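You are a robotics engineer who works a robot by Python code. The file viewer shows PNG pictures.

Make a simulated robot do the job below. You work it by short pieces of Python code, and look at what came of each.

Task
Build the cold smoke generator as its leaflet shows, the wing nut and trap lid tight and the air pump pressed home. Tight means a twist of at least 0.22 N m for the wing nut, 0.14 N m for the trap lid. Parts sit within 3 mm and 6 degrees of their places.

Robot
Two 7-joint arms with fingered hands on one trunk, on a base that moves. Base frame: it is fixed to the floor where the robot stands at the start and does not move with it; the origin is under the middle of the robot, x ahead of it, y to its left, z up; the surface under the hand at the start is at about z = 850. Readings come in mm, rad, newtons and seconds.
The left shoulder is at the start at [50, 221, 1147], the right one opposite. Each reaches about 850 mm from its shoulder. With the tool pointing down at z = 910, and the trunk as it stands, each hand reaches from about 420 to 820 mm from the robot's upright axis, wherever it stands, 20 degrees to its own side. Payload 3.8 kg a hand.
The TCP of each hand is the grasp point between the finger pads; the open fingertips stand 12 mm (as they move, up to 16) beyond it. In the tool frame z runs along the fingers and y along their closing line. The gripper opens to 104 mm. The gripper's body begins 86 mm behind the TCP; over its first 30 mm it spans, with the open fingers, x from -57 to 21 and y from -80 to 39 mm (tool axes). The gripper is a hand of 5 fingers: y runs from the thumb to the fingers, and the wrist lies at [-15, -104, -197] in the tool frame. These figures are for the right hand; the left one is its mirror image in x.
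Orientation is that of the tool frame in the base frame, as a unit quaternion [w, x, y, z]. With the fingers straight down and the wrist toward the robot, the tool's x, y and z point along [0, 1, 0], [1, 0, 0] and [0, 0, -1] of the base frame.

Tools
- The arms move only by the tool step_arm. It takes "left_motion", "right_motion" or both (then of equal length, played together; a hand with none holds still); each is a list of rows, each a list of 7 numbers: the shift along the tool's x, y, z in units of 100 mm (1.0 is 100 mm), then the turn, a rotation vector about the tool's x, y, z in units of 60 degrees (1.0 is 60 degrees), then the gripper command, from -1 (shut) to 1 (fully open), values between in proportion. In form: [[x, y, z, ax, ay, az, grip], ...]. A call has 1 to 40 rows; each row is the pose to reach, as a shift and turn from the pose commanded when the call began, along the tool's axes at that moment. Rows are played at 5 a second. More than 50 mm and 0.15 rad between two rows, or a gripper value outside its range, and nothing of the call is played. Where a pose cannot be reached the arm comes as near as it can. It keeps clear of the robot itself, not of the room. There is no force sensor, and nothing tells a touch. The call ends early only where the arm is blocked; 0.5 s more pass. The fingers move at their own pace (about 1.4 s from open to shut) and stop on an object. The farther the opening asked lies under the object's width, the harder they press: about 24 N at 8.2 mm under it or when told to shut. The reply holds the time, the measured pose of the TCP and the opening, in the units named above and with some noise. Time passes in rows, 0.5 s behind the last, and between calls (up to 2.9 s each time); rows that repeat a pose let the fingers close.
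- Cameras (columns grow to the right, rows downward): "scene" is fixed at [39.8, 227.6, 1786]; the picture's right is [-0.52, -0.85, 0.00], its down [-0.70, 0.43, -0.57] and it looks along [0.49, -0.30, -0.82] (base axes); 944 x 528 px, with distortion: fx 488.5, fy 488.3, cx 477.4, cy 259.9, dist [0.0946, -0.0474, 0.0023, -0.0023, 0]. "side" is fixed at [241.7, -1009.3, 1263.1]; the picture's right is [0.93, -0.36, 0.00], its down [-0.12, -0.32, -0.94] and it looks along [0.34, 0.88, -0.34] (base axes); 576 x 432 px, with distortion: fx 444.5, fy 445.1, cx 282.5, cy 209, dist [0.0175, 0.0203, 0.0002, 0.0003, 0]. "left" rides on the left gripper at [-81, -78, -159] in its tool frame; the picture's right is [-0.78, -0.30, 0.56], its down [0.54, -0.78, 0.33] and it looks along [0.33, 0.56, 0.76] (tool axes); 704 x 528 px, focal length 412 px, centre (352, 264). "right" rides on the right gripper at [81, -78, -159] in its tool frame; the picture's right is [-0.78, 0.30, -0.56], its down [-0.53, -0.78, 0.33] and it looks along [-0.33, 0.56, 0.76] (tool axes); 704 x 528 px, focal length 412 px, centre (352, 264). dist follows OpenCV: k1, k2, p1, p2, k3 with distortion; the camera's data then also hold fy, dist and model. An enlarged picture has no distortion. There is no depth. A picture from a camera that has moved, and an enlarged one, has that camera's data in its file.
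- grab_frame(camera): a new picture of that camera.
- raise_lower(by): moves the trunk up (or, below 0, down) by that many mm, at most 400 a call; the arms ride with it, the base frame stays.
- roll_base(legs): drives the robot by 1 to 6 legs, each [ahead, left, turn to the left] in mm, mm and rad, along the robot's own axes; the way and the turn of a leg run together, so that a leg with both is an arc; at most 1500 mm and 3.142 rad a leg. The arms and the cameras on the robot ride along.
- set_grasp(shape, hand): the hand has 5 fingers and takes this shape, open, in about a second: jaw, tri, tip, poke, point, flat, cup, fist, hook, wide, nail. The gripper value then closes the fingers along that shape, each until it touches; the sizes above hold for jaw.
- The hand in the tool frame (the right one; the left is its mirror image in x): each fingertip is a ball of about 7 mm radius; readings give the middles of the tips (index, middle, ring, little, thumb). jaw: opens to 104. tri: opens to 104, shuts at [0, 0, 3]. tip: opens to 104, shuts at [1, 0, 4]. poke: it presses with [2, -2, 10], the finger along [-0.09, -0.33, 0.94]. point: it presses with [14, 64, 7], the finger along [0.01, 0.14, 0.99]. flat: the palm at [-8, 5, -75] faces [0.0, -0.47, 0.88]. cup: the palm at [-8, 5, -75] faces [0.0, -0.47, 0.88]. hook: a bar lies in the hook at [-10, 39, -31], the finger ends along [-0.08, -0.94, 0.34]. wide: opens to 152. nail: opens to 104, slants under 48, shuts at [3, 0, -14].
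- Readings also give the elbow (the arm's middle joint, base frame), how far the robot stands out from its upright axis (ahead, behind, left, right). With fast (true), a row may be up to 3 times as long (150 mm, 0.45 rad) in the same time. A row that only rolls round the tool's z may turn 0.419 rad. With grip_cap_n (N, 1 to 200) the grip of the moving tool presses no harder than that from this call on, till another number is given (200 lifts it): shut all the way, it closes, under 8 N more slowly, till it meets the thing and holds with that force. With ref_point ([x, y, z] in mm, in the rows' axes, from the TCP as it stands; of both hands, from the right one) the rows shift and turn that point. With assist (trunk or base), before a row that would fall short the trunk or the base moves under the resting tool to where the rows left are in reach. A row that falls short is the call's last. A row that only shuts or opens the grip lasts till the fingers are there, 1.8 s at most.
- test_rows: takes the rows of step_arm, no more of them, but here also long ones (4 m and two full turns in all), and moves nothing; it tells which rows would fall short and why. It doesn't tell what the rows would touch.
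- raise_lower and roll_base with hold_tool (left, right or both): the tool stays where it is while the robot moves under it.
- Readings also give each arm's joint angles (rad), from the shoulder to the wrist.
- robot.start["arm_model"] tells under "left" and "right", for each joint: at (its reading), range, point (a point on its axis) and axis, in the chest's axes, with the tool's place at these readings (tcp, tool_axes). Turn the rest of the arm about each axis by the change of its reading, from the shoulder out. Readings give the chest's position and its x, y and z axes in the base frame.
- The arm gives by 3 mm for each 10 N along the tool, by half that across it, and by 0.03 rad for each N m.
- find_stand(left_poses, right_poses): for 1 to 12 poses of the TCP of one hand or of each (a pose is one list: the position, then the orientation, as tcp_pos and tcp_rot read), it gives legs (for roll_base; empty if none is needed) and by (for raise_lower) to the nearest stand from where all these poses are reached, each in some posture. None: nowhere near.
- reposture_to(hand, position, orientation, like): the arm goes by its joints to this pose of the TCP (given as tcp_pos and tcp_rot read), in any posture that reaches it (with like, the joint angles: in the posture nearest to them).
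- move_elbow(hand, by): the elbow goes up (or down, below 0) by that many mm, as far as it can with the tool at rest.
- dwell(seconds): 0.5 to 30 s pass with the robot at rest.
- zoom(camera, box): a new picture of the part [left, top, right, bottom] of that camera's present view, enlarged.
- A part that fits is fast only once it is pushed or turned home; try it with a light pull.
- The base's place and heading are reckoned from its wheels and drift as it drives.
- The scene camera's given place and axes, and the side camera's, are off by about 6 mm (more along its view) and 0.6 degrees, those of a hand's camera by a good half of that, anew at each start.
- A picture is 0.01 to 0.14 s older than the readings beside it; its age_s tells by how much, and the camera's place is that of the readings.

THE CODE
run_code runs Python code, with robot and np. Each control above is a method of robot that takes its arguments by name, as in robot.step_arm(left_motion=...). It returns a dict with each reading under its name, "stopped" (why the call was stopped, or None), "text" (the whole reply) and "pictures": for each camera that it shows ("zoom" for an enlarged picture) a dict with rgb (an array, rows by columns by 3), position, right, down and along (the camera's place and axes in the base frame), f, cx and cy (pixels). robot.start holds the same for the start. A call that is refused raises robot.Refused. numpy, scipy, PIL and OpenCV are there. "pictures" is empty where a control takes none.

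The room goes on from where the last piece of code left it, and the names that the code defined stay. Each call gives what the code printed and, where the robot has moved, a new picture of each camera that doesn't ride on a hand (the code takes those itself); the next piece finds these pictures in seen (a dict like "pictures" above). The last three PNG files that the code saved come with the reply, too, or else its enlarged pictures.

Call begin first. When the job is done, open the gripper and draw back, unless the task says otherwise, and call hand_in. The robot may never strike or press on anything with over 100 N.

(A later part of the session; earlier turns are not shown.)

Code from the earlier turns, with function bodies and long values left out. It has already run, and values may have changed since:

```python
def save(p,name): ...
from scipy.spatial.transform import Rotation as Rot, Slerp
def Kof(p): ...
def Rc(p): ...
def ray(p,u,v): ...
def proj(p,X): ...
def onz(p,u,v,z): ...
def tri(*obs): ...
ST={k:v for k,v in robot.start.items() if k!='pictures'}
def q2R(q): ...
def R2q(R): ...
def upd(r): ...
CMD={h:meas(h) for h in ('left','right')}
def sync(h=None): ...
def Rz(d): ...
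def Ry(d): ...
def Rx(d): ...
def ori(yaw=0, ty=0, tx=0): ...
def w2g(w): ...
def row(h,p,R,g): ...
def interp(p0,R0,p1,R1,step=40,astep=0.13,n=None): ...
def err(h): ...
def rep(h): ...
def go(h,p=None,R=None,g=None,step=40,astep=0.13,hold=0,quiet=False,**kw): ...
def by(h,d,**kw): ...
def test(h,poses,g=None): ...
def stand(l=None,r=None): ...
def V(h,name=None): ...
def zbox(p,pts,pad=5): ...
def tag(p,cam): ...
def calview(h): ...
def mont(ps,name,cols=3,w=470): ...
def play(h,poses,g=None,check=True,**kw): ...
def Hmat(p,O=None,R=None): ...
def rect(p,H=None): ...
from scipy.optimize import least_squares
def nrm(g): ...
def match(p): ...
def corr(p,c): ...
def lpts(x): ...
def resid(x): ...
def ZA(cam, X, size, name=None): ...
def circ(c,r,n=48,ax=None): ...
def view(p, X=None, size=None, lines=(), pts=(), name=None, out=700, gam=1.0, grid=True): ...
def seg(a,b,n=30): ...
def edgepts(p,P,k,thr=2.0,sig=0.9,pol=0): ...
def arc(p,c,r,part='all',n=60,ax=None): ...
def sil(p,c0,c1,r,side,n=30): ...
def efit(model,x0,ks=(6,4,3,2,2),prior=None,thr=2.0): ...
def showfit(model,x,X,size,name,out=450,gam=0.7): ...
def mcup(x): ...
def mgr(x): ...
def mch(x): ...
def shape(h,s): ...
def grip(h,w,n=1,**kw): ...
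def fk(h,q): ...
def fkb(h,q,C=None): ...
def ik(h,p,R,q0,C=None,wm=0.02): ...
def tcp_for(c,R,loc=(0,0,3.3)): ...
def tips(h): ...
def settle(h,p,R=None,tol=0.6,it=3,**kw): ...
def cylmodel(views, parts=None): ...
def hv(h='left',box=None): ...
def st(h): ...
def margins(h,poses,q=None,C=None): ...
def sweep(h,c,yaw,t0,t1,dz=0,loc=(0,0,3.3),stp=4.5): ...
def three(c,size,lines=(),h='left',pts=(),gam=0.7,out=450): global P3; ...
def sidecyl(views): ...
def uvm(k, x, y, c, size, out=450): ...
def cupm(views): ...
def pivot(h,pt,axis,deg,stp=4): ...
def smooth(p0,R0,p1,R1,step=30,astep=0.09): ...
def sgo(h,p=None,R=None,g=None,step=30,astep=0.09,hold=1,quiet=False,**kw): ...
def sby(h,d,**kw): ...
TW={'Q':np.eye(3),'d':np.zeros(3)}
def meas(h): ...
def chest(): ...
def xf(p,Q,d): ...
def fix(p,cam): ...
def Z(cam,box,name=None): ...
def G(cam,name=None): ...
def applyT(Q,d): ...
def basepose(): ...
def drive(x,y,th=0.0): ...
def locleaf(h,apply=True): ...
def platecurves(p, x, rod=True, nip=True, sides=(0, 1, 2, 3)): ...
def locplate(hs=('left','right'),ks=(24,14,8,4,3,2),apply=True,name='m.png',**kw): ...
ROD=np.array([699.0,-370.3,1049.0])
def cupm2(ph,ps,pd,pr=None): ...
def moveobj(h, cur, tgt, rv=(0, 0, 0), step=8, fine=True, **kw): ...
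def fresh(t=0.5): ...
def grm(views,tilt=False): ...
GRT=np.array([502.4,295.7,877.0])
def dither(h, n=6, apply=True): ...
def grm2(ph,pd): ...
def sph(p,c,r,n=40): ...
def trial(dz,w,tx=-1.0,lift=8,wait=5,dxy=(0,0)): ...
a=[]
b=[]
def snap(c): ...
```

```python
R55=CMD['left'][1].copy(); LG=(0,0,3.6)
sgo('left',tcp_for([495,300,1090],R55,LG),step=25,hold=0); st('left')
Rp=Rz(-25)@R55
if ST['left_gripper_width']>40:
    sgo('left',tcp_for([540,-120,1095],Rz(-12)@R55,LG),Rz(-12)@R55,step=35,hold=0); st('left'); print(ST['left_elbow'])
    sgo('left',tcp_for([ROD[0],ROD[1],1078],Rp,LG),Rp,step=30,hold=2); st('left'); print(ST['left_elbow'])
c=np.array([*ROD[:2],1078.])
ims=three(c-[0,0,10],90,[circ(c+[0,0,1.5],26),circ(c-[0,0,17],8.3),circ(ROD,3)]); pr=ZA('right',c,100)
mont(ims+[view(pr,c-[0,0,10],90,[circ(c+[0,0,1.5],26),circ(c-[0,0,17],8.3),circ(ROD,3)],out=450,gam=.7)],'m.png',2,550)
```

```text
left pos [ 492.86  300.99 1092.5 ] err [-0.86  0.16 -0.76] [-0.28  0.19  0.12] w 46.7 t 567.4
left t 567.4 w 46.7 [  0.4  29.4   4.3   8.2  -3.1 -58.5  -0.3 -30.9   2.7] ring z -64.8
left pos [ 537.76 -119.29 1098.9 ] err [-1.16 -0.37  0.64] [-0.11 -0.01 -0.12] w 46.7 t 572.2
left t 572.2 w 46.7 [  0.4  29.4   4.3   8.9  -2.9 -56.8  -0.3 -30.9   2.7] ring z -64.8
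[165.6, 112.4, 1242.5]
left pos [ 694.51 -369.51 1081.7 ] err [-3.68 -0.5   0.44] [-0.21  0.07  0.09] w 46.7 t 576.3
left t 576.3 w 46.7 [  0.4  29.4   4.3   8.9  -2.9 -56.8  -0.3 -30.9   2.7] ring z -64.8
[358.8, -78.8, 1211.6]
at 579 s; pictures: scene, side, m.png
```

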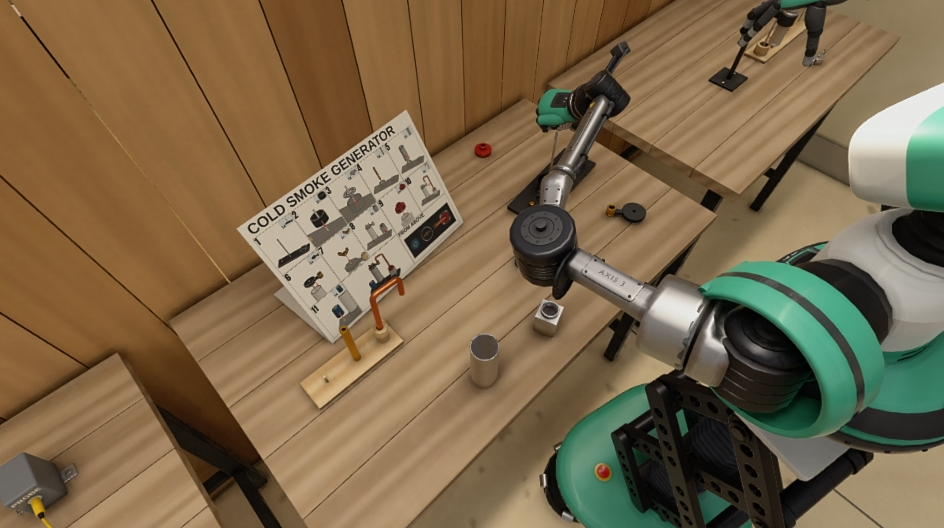

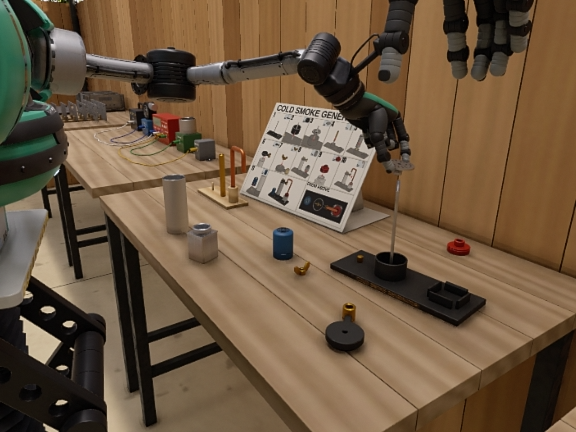

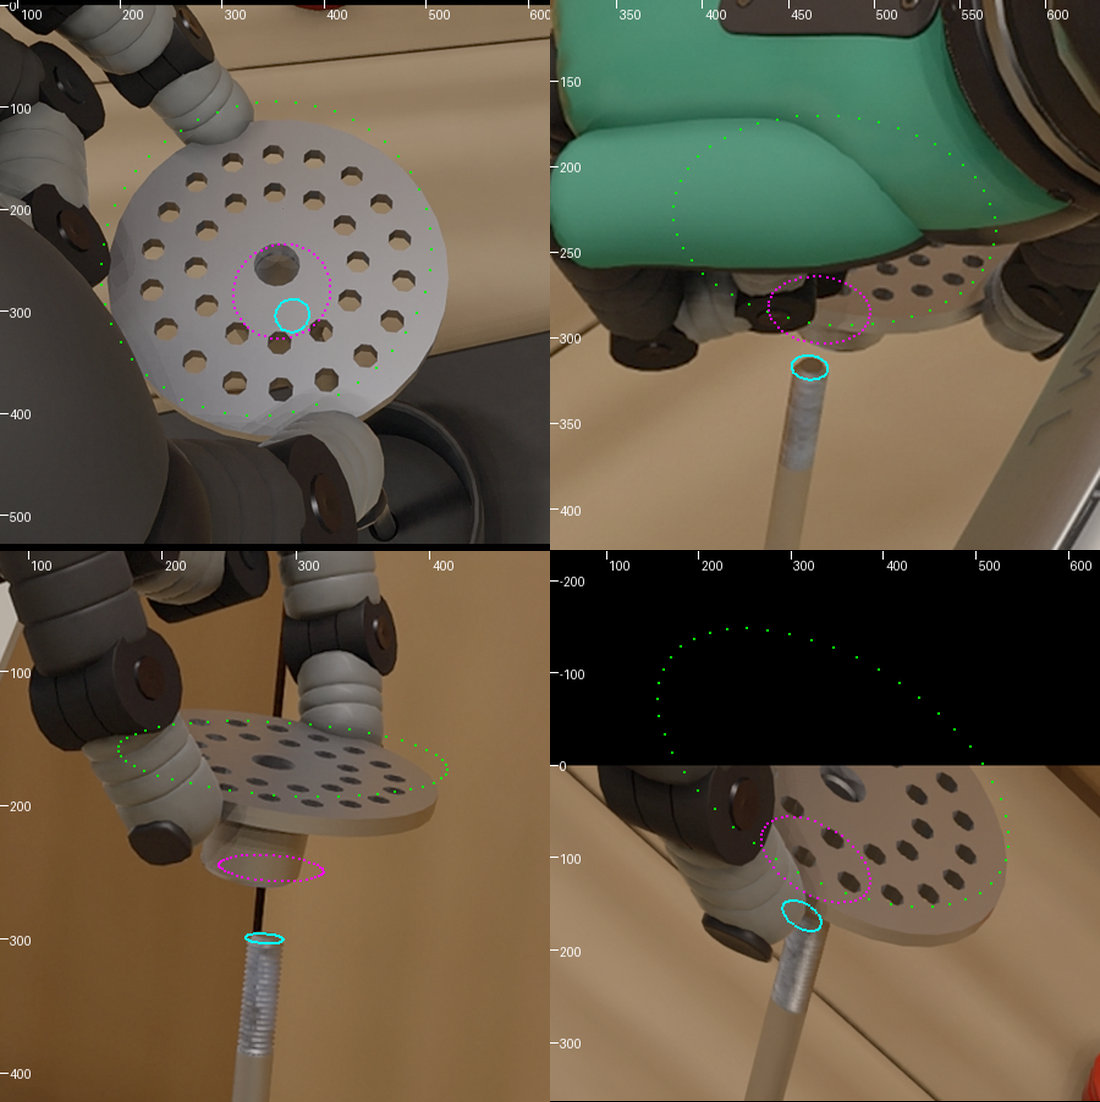

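```python
cc=c-[0,0,10]
t=tri(uvm(0,277,265,cc,90,550),uvm(2,273,212,cc,90,550)); print(t)
def grm3(ph,ps,pd):
    def m(x):
        A=Rot.from_rotvec(np.radians([x[3],x[4],0])).as_matrix(); c=np.array(x[:3]); n=A[:,2]
        return [(ph,arc(ph,c,26,(45,170),ax=A,n=30)),(ph,arc(ph,c,3.8,'all',ax=A,n=20)),(ph,arc(ph,c,26,(200,260),ax=A,n=14)),
                (pd,arc(pd,c-3*n,26,(0,80),ax=A,n=20)),(pd,arc(pd,c,26,(60,120),ax=A,n=12)),(pd,arc(pd,c,26,(175,220),ax=A,n=12)),(pd,arc(pd,c-17.5*n,8.3,'front',ax=A,n=16)),(pd,sil(pd,c-17*n,c-11*n,8.3,1,6)),
                (ps,arc(ps,c-17.5*n,8.3,(-50,50),ax=A,n=10)),(ps,arc(ps,c-3*n,26,(15,60),ax=A,n=10))]
    return m
m=grm3(*P3); xs=efit(m,[*t[0],7,4],ks=(8,6,4,3,2)); showfit(m,xs,cc,90,'m.png',out=500)
def axis_of(x): return Rot.from_rotvec(np.radians([x[3],x[4],0])).as_matrix()[:,2]
print('hub bottom',xs[:3]-17.5*axis_of(xs))
```

```text
(array([ 696.04, -372.92, 1079.53]), array([0.41, 0.41]))
fit [ 696.22 -373.06 1079.57    6.8     2.14] med res 0.48 n 118
hub bottom [ 695.57 -370.99 1062.21]
at 579 s; pictures: m.png
```

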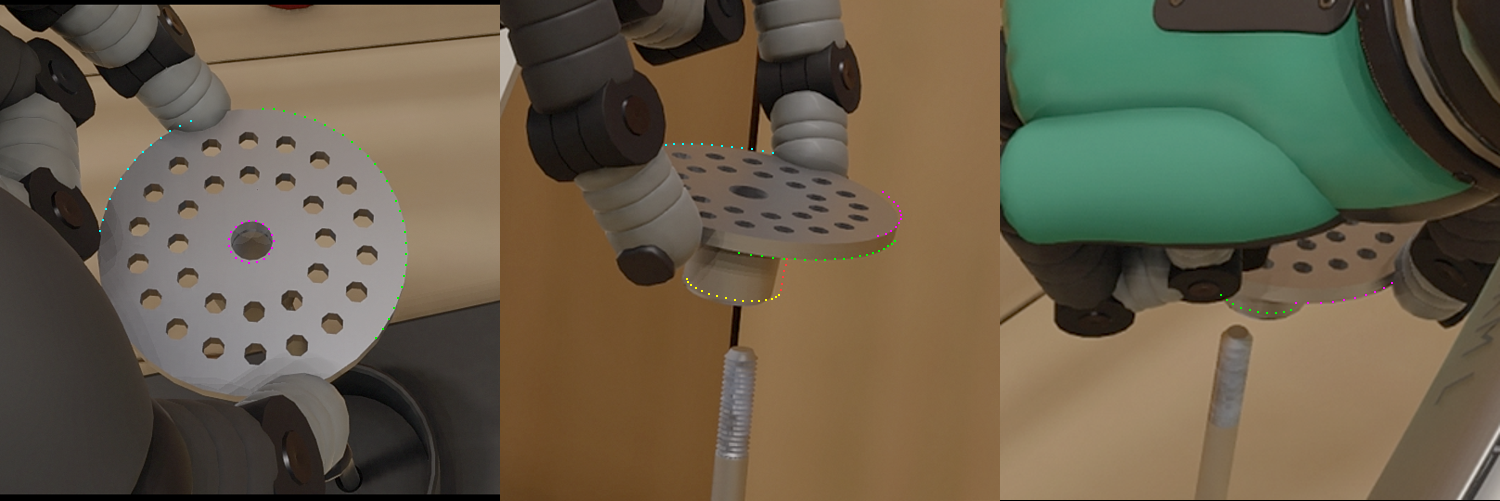

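```python
def moveobj(h,cur,tgt,rv=(0,0,0),step=8,hold=2,**kw):
    Q=Rot.from_rotvec(np.radians(rv)).as_matrix(); p0,R0=CMD[h]; pm=meas(h)[0]
    return sgo(h,p0+(np.array(tgt,float)+Q@(pm-np.array(cur,float))-pm),Q@R0,step=step,hold=hold,quiet=True,**kw)
hb=xs[:3]-18.5*axis_of(xs)
moveobj('left',hb,[*ROD[:2],1052],[-xs[3],-xs[4],0])
cc=np.array([*ROD[:2],1062.]); three(cc,90)
def grm3(ph,ps,pd):
    def m(x):
        A=Rot.from_rotvec(np.radians([x[3],x[4],0])).as_matrix(); c=np.array(x[:3]); n=A[:,2]
        return [(ph,arc(ph,c,26,(45,170),ax=A,n=30)),(ph,arc(ph,c,3.8,'all',ax=A,n=20)),(ph,arc(ph,c,26,(200,260),ax=A,n=14)),
                (pd,arc(pd,c-3*n,26,(0,80),ax=A,n=20)),(pd,arc(pd,c,26,(60,120),ax=A,n=12)),(pd,arc(pd,c,26,(175,220),ax=A,n=12)),(pd,arc(pd,c-18.5*n,8.0,'front',ax=A,n=16)),(pd,sil(pd,c-17*n,c-11*n,8.3,1,6)),
                (ps,arc(ps,c-18.5*n,8.0,(-50,50),ax=A,n=10)),(ps,arc(ps,c-3*n,26,(15,60),ax=A,n=10))]
    return m
m=grm3(*P3); xs=efit(m,[*ROD[:2],1070.5,1,0],ks=(10,8,6,4,3,2)); showfit(m,xs,cc,80,'m.png',out=500)
hb=xs[:3]-18.5*axis_of(xs); print(hb)
```

```text
fit [ 697.72 -370.52 1070.71    1.03    2.11] med res 0.28 n 144
[ 697.04 -370.19 1052.23]
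at 584 s; pictures: scene, side, m.png
```

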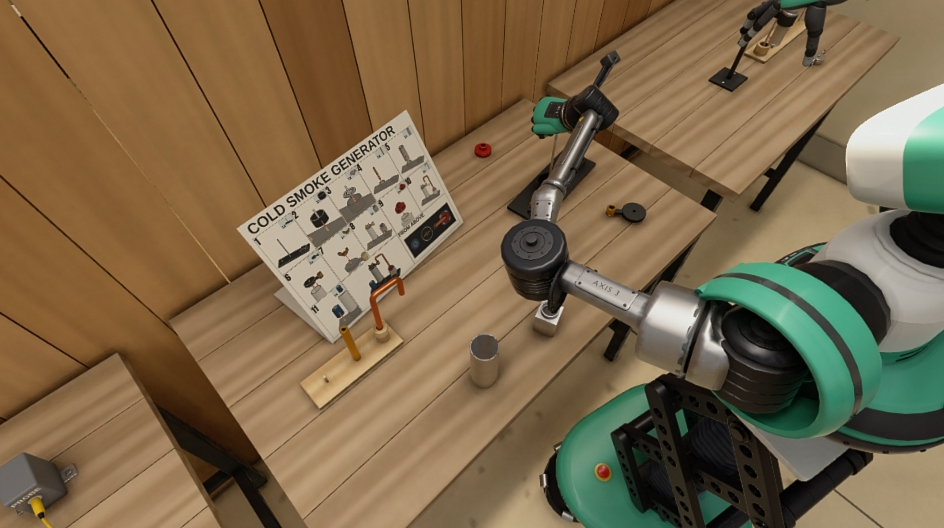

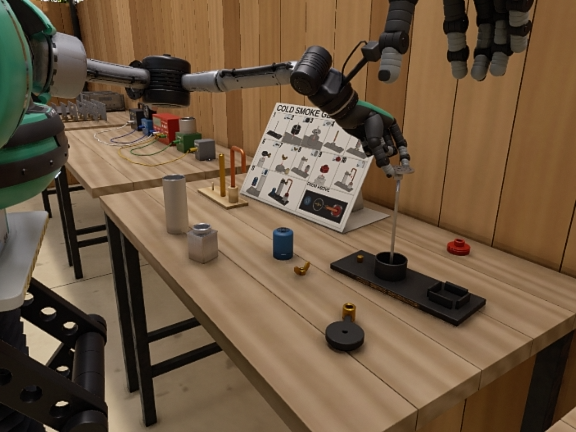

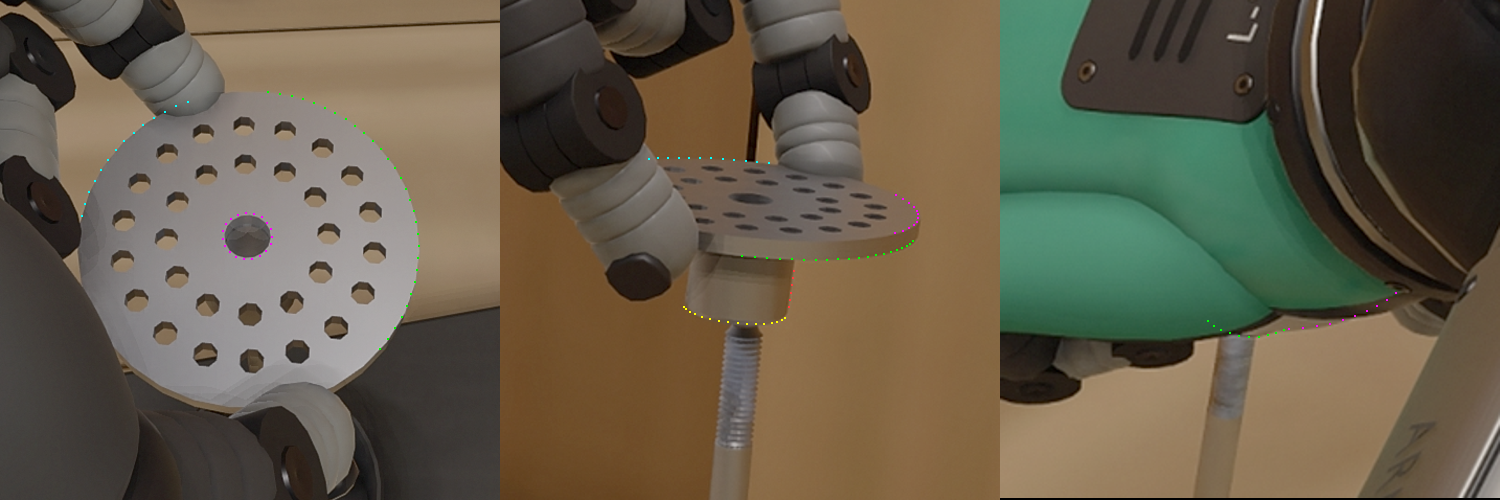

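```python
moveobj('left',hb,[ROD[0]+0.4,ROD[1],1051.5],[-1,-1,0])
ims=[view(ZA('side',cc,90),cc-[0,0,8],50,out=450,gam=.7)]
by('left',[0,0,-9],step=1.5,hold=1,quiet=True); st('left')
ims+=[view(ZA('side',cc,90),cc-[0,0,8],50,out=450,gam=.7),hv()]
mont(ims,'m.png',3,470)
```

```text
left t 589.5 w 46.9 [  0.4  29.4   4.3   8.9  -2.9 -56.8  -0.3 -30.9   2.7] ring z -64.8
at 590 s; pictures: scene, side, m.png
```

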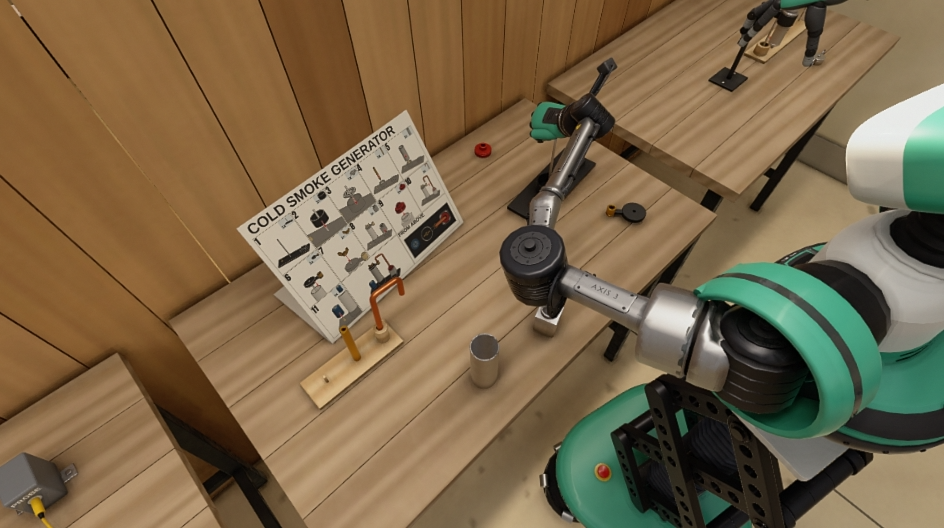

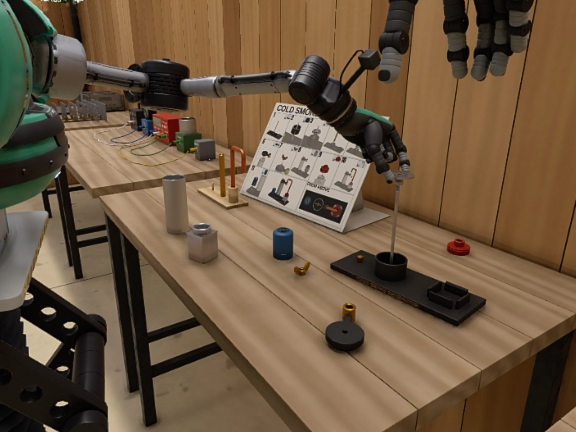

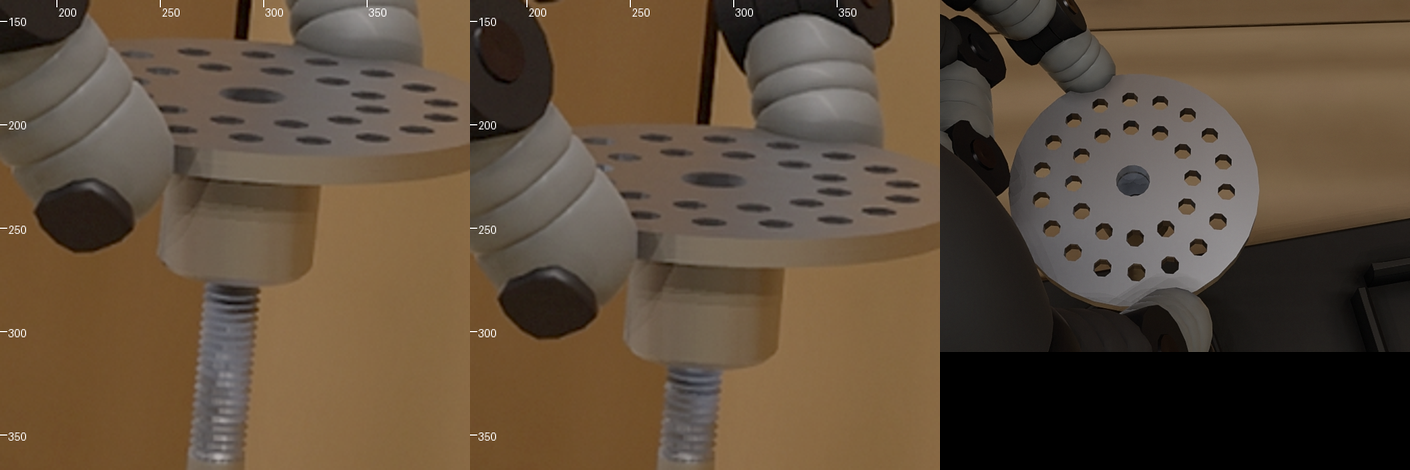

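```python
ims=[];im2=[]
by('left',[-0.5,0.4,-3],step=1.5,quiet=True)
for dz,stp in ((-17,2.5),(-40,6),(-50,8)):
    sby('left',[0,0,dz],step=stp*1.3,quiet=True); st('left'); c=CMD['left'][0]-[0,0,6]
    ims.append(hv()); im2.append(view(ZA('side',c,90),c,80,out=450,gam=.7))
    if ST['left_fingertips'][2][2]>-58: print('squeeze lost'); break
mont(ims+im2,'m.png',3,470); print(CMD['left'][0],ST['left_elbow'])
```

```text
left t 596.0 w 46.9 [ -0.5  28.9   3.9   8.9  -2.9 -56.8   0.6 -32.1   3.7] ring z -64.8
left t 599.7 w 44.4 [  0.6  29.7   3.6   9.8  -3.6 -54.    0.6 -32.1   3.7] ring z -60.7
left t 603.3 w 45.7 [  0.6  29.7   3.6   9.7  -3.3 -55.8   0.6 -32.1   3.7] ring z -63.0
[ 702.41 -365.39  951.91] [338.0, -61.0, 1151.3]
at 604 s; pictures: scene, side, m.png
```

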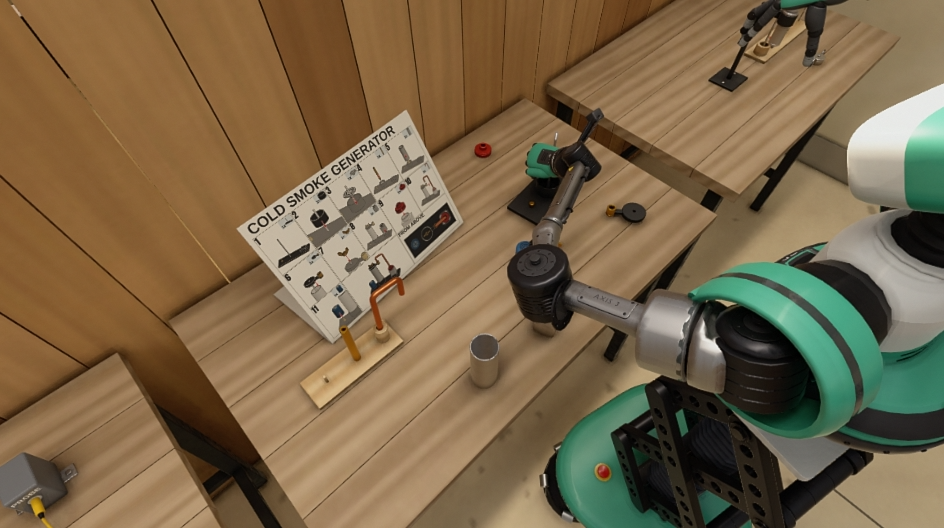

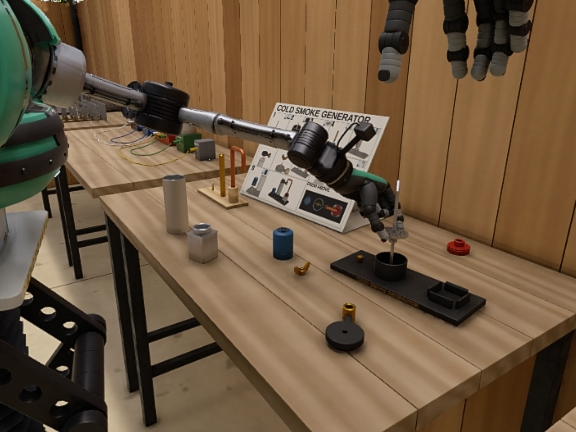

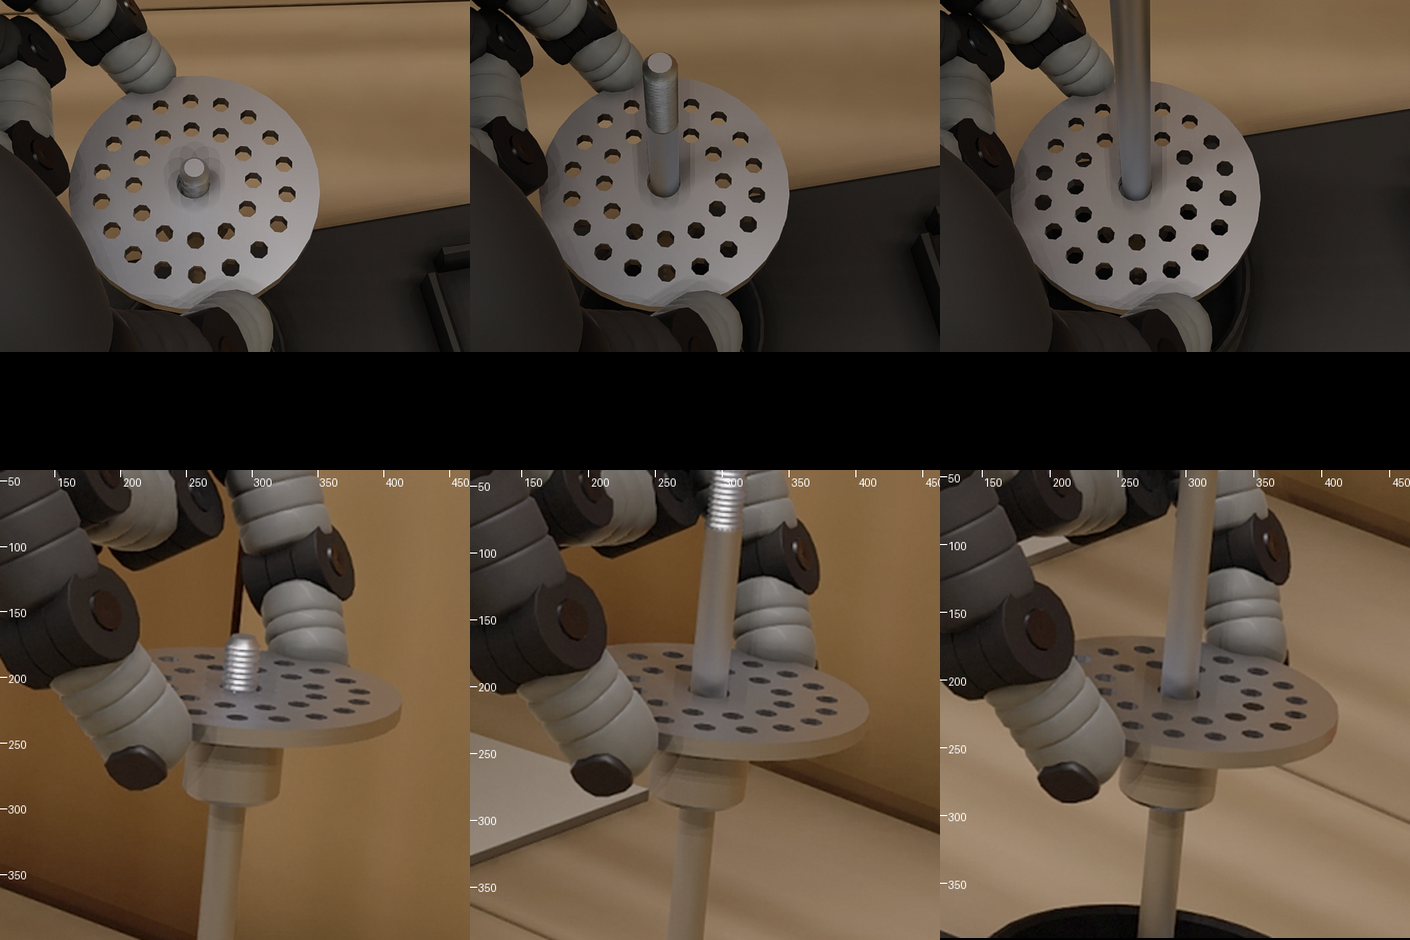

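```python
sby('left',[0,0,-42],step=9); st('left')
c=np.array([*ROD[:2],895.])
ims=[view(ZA('side',c,90),c,90,out=450,gam=.7)]
grip('left',66,n=3)
ims+=[view(ZA('side',c,90),c,90,out=450,gam=.7)]
R=CMD['left'][1]
sby('left',-R[:,2]*70,step=20,quiet=True)
sby('left',np.array([-60,60,150]),step=35)
ims+=three(c,90,[circ([*ROD[:2],885.5],26),circ([*ROD[:2],897],29.9)])
mont(ims,'m.png',3,470)
```

```text
left pos [ 698.79 -366.19  911.5 ] err [-3.62 -0.8   1.59] [-0.12  0.02 -0.38] w 42.9 t 608.8
left t 608.8 w 42.9 [ -0.5  25.9   3.4   9.   -2.9 -55.1   1.3 -29.5   2.6] ring z -62.2
left w 68.3 [[-0.3, 39.5, 3.7], [9.2, -2.5, -46.8], [25.2, -7.1, -54.9], [36.6, -8.4, -62.0], [-0.6, -41.1, 3.3]]
left pos [ 620.52 -271.48 1118.2 ] err [-2.81  0.52 -0.2 ] [-0.02  0.26 -0.27] w 68.3 t 615.7
at 618 s; pictures: scene, side, m.png
```

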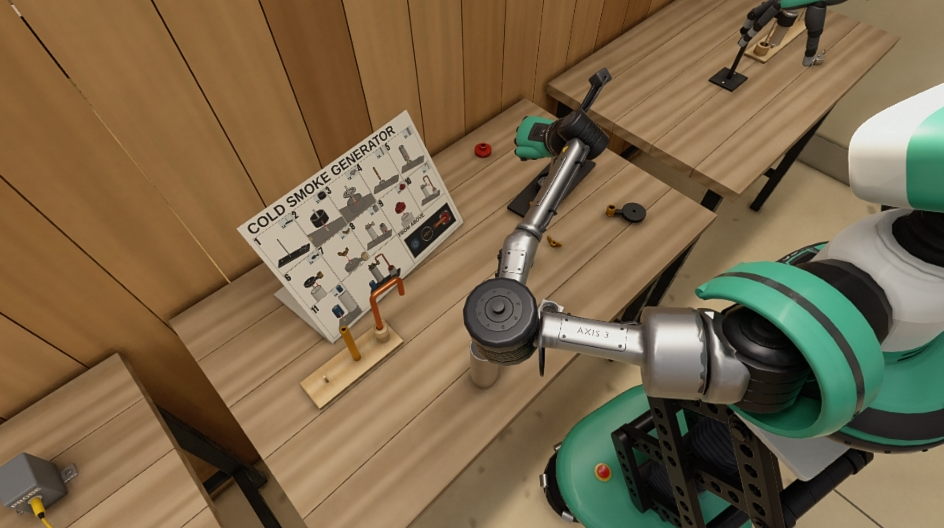

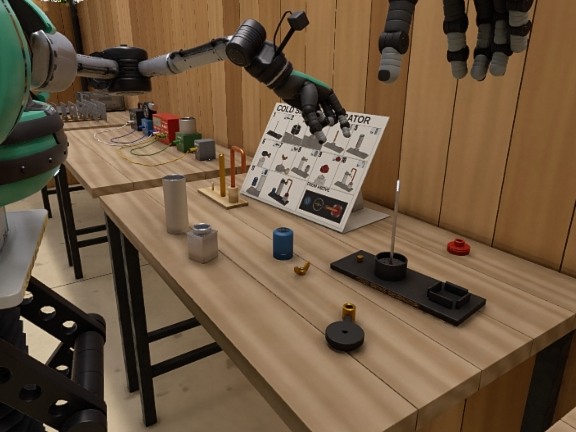

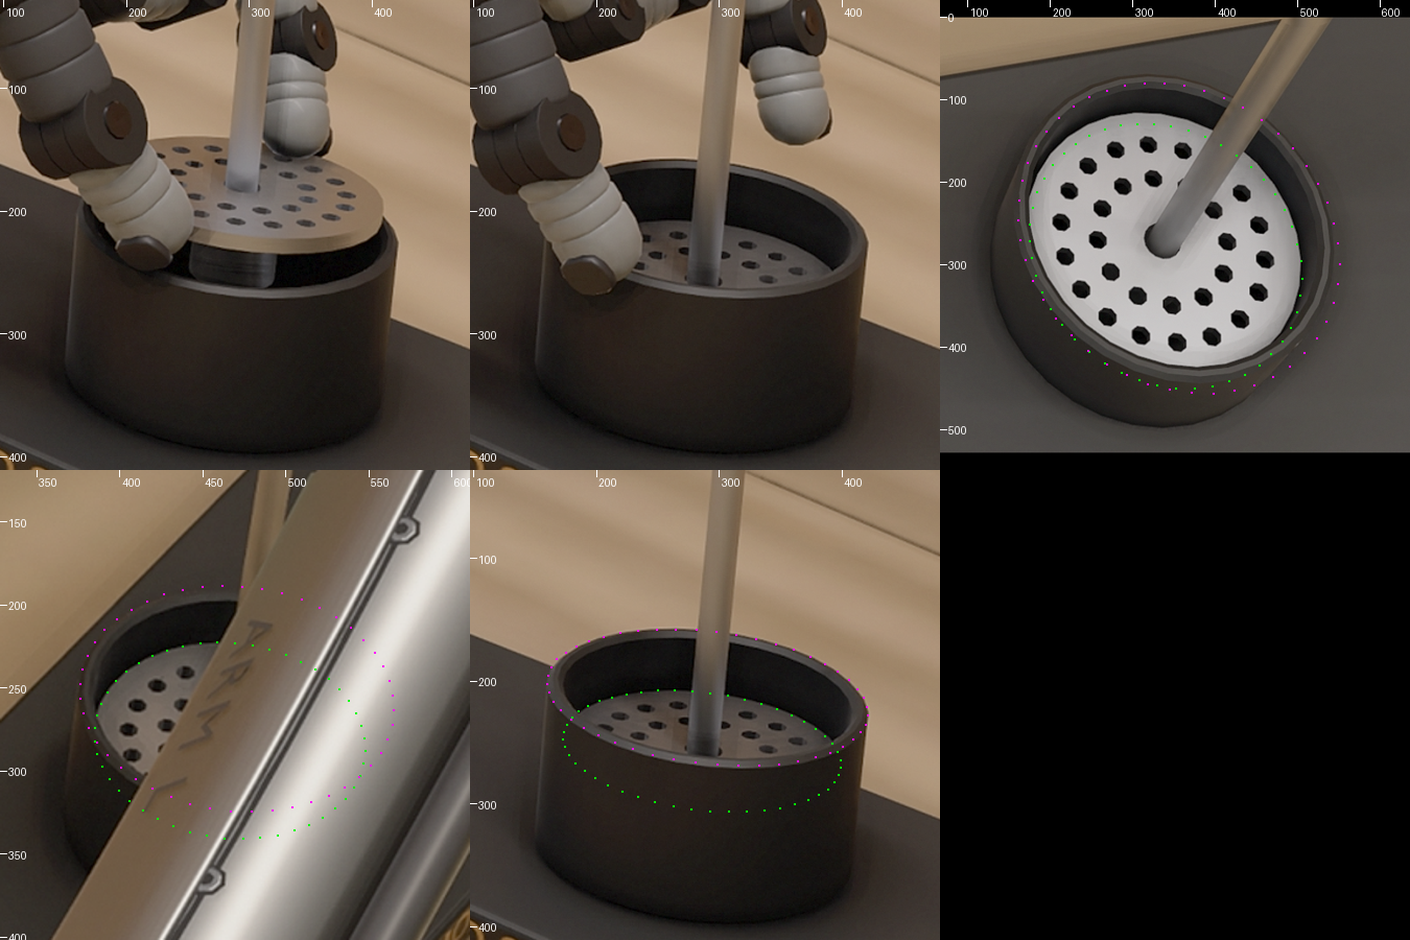

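```python
HIST={'left':[],'right':[]}
_play=play
def play(h,poses,g=None,check=True,**kw):
    ok=_play(h,poses,g,check,**kw)
    if ok:
        H=HIST[h]; rec=(CMD[h][0].copy(),CMD[h][1].copy(),*meas(h))
        if H and np.linalg.norm(H[-1][0]-rec[0])<1.5: H[-1]=rec
        else: H.append(rec)
    return ok
def sync(h=None):
    for k in ([h] if h else ['left','right']): CMD[k]=meas(k); HIST[k]=[]
def applyT(Q,d):
    TW['d']=Q@TW['d']+d; TW['Q']=Q@TW['Q']
    for h in CMD:
        CMD[h]=(Q@CMD[h][0]+d,Q@CMD[h][1]); HIST[h]=[(Q@a+d,Q@b,Q@c+d,Q@e) for a,b,c,e in HIST[h]]
def refit(h,last=14):
    H=HIST[h][-last:]; c=CMD[h][0]
    w=np.array([1/(1+np.linalg.norm(a-c)/400) for a,*_ in H])
    def f(x):
        Q=Rot.from_rotvec(np.radians(x[3:])).as_matrix()
        return np.concatenate([wi*np.r_[(Q@(a-c)+c+x[:3]-m)/0.7,np.degrees(Rot.from_matrix(Q@A@M.T).as_rotvec())/0.17] for wi,(a,A,m,M) in zip(w,H)]+[x[:3]/2,x[3:]/0.3])
    x=least_squares(f,np.zeros(6),loss='soft_l1').x; Q=Rot.from_rotvec(np.radians(x[3:])).as_matrix()
    CMD[h]=(c+x[:3],Q@CMD[h][1]); HIST[h]=[(Q@(a-c)+c+x[:3],Q@A,m,M) for a,A,m,M in HIST[h]]
    print('refit',h,len(H),x)
BR=np.array([518.8,227.1,984.0])
shape('left','tri')
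Rg=ori(35,0,-2.0)
sgo('left',[540,-100,1130],ori(30,-10),step=45,g=w2g(40))
sgo('left',[520,120,1130],Rg,step=45)
sgo('left',[BR[0],BR[1],1110],step=40)
sgo('left',[BR[0],BR[1],1050],step=30); refit('left')
sgo('left',tcp_for(BR+[0,0,25],Rg),Rg,step=20); print(ST['left_fingertips'],ST['left_elbow'])
print('level?',(np.array([[0,11,4.0],[0,-14,3.0]])@Rg.T)[:,2])
mont(three(BR,110,[circ(BR,7),circ(BR-[0,0,124],7)],pts=list(tips('left')[[0,1,4]])),'m.png',3,470)
```

```text
left pos [ 538.06 -100.09 1131.1 ] err [-1.94 -0.09  1.1 ] [-0.15 -0.01 -0.21] w 40.7 t 622.9
left pos [ 518.76  121.32 1130.9 ] err [-1.24  1.32  0.9 ] [-0.19  0.24 -0.15] w 41.0 t 625.5
left pos [ 517.93  227.61 1109.7 ] err [-0.87  0.51 -0.3 ] [ 0.02  0.14 -0.41] w 41.0 t 627.3
left pos [ 516.83  227.91 1049.6 ] err [-1.97  0.81 -0.4 ] [-0.09  0.19 -0.25] w 41.0 t 629.0
refit left 4 [-1.26  0.63 -0.05 -0.11  0.16 -0.22]
left pos [ 518.64  225.62 1012.9 ] err [-0.07 -1.42  0.6 ] [-0.14  0.09 -0.25] w 41.0 t 630.5
[[-8.1, 27.7, 4.1], [8.9, 27.0, 4.1], [25.2, -7.1, -54.9], [36.1, -9.1, -62.1], [0.2, -28.1, 2.7]] [97.7, 129.2, 1255.3]
level? [-3.61 -3.49]
at 632 s; pictures: scene, side, m.png
```

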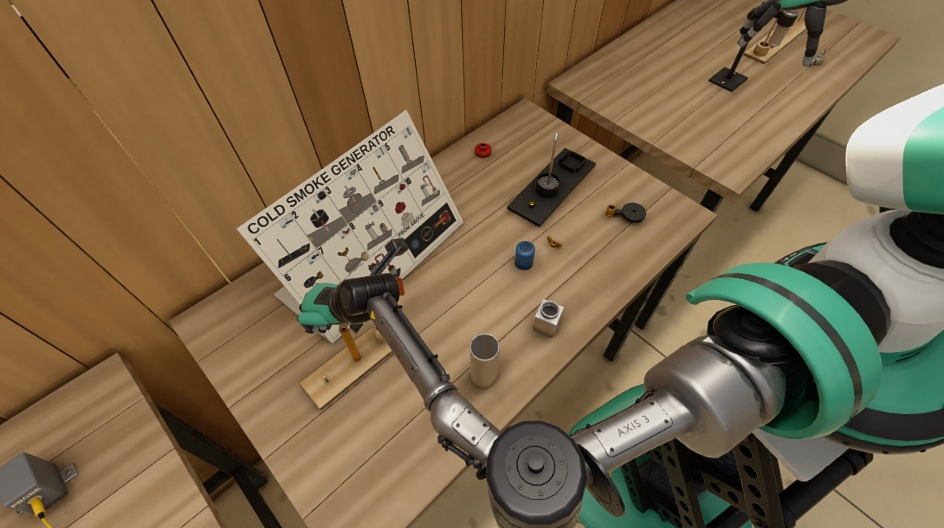

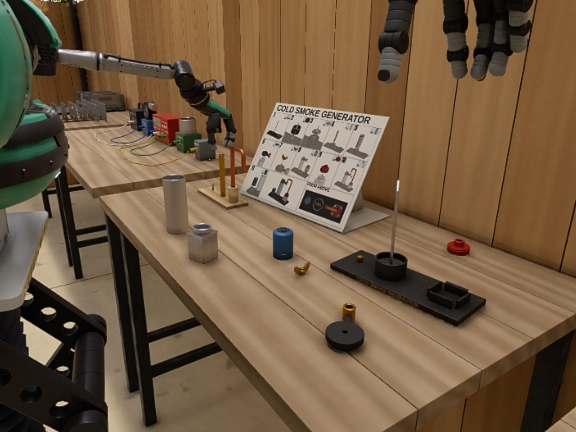

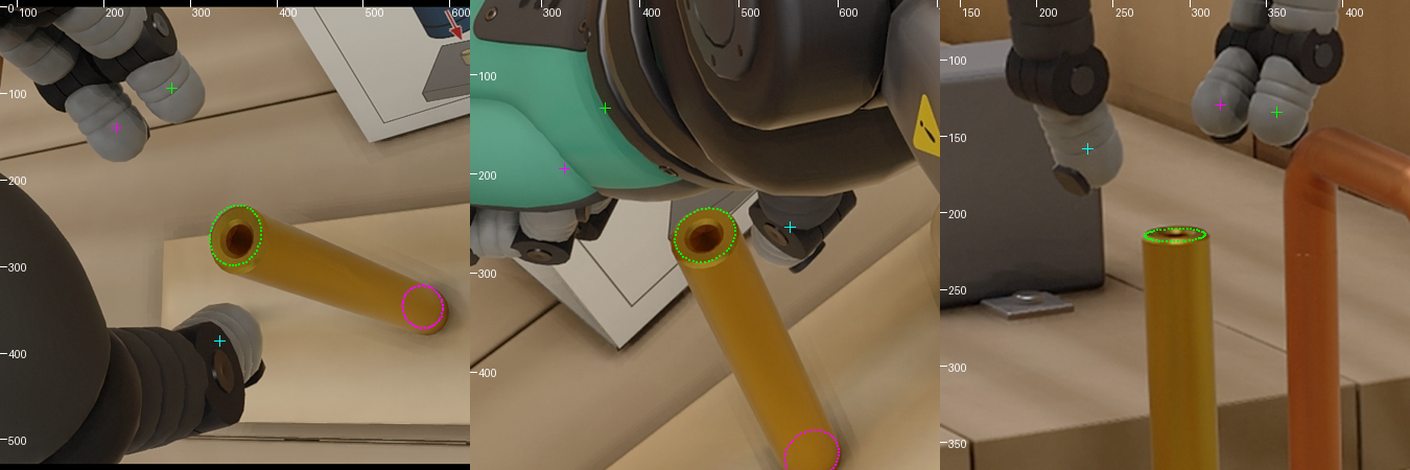

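```python
LB=(0,1.2,3.5)
t=tcp_for(BR+[-0.3,-0.3,-16],Rg,LB); sgo('left',t,step=10)
a=[];b=[]
def snap(c): a.append(hv()); b.append(view(ZA('side',c,190),c,180,[seg(BR+[0,0,60],BR-[0,0,124])],out=450,gam=.7,grid=False))
c=BR-[0,0,45]
grip('left',20,n=1); snap(c); grip('left',7,n=3); snap(c)
by('left',[0,0,12],step=3,hold=1,quiet=True); st('left'); snap(c)
fresh(5); st('left'); snap(c)
mont(a+b,'m.png',4,400)
```

```text
left pos [517.54 225.81 971.1 ] err [ 0.12 -0.23 -0.36] [-0.09  0.19 -0.25] w 41.0 t 636.1
left w 18.5 [[-8.3, 16.3, 3.7], [8.1, 15.7, 4.3], [24.6, -6.9, -55.6], [37.6, -6.9, -62.7], [0.4, -16.7, 3.1]]
left w 10.3 [[-9.2, 10.0, 3.7], [8.8, 10.0, 3.2], [25.7, -6.3, -64.7], [36.7, -7.5, -69.4], [-0.8, -10.7, 1.9]]
left t 643.2 w 9.3 [ -9.1  10.7   4.4   8.8  10.    3.2  -0.5 -11.7   3.2] ring z -64.4
left t 649.2 w 9.8 [ -8.   10.8   4.1   9.1  10.3   3.1  -1.1 -12.5   3.3] ring z -62.6
at 650 s; pictures: scene, side, m.png
```

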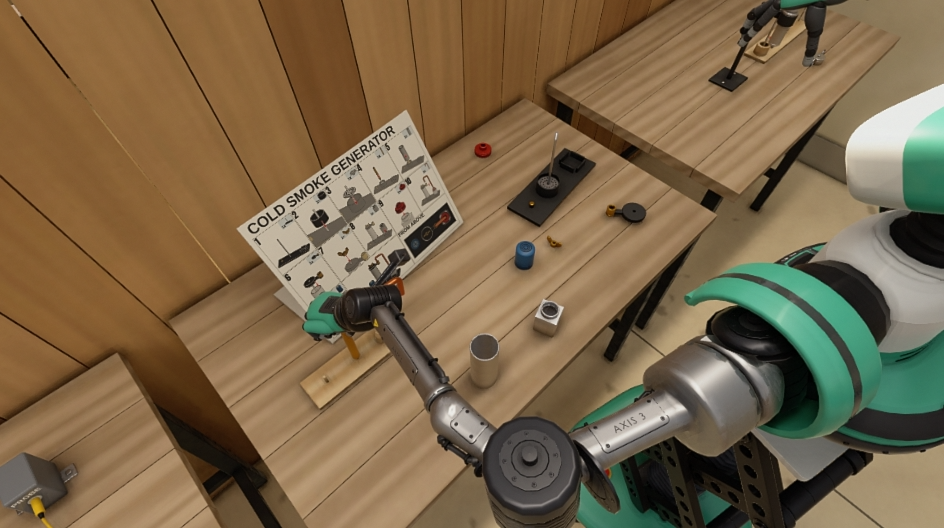

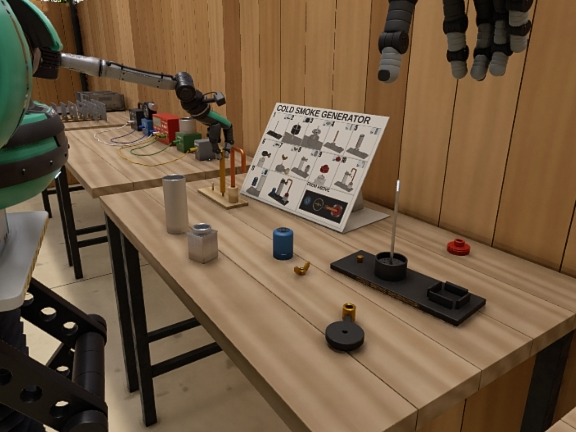

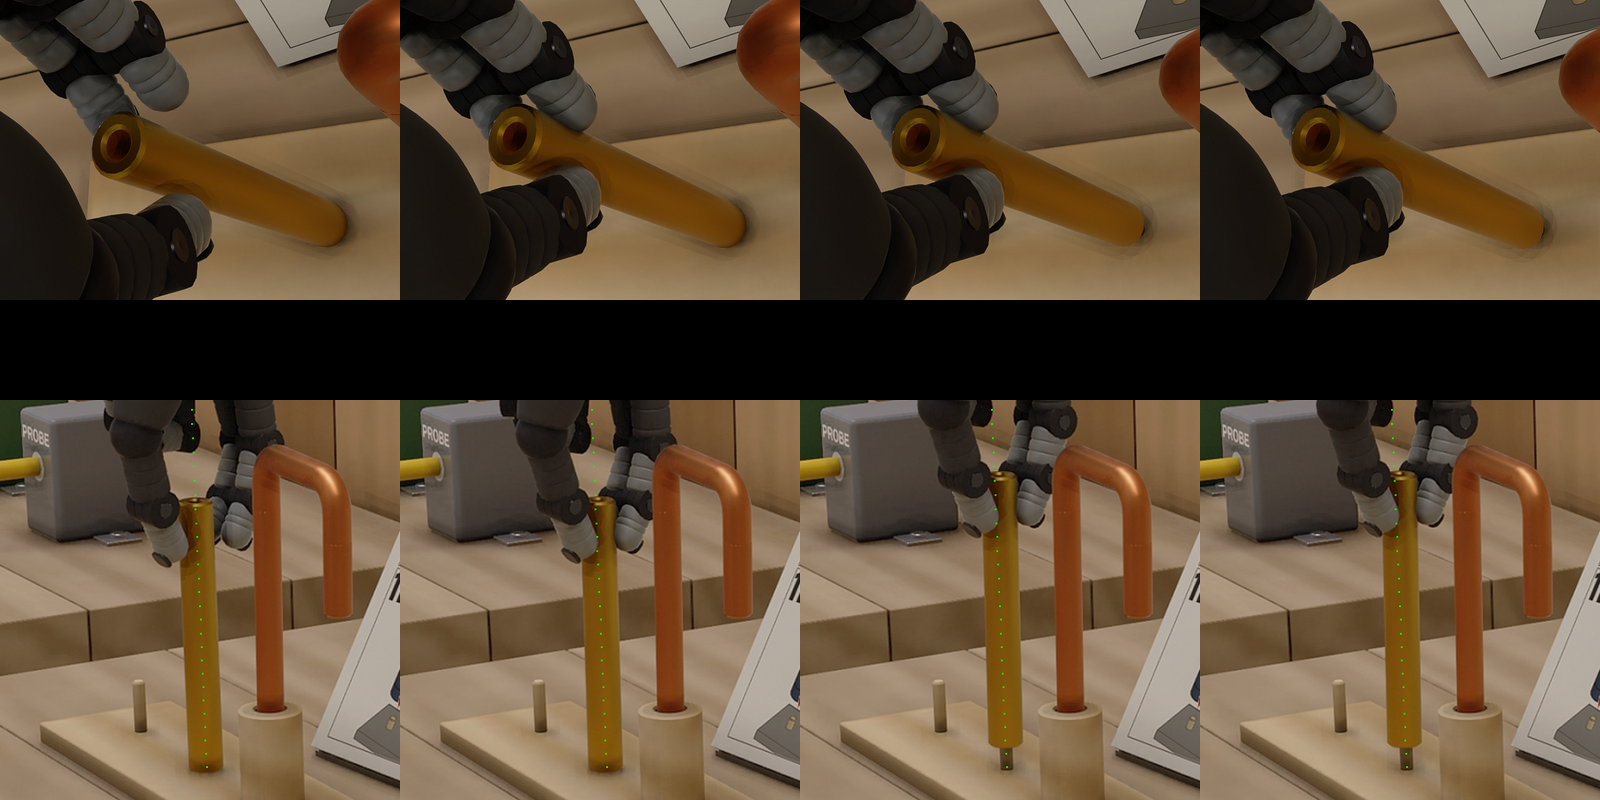

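```python
a=[];b=[]
for dz in (20,20,20):
    by('left',[0,0,dz],step=4,hold=1,quiet=True); st('left'); snap(c+[0,0,20])
fresh(6); st('left'); snap(c+[0,0,20])
mont(a+b,'m.png',4,400)
```

```text
left t 653.8 w 9.5 [ -8.4   9.7   4.3   8.1   9.5   3.5  -0.2 -11.8   2.7] ring z -65.2
left t 656.3 w 9.5 [ -8.4   9.7   4.3   8.1   9.5   3.5  -0.2 -11.8   2.7] ring z -65.2
left t 659.3 w 9.6 [ -9.3  10.    4.4   9.8  11.    3.   -1.3 -11.5   2.5] ring z -61.8
left t 666.3 w 7.7 [ -9.3  10.    4.4   8.6  10.7   4.1  -1.3 -11.5   2.5] ring z -61.9
at 667 s; pictures: scene, side, m.png
```

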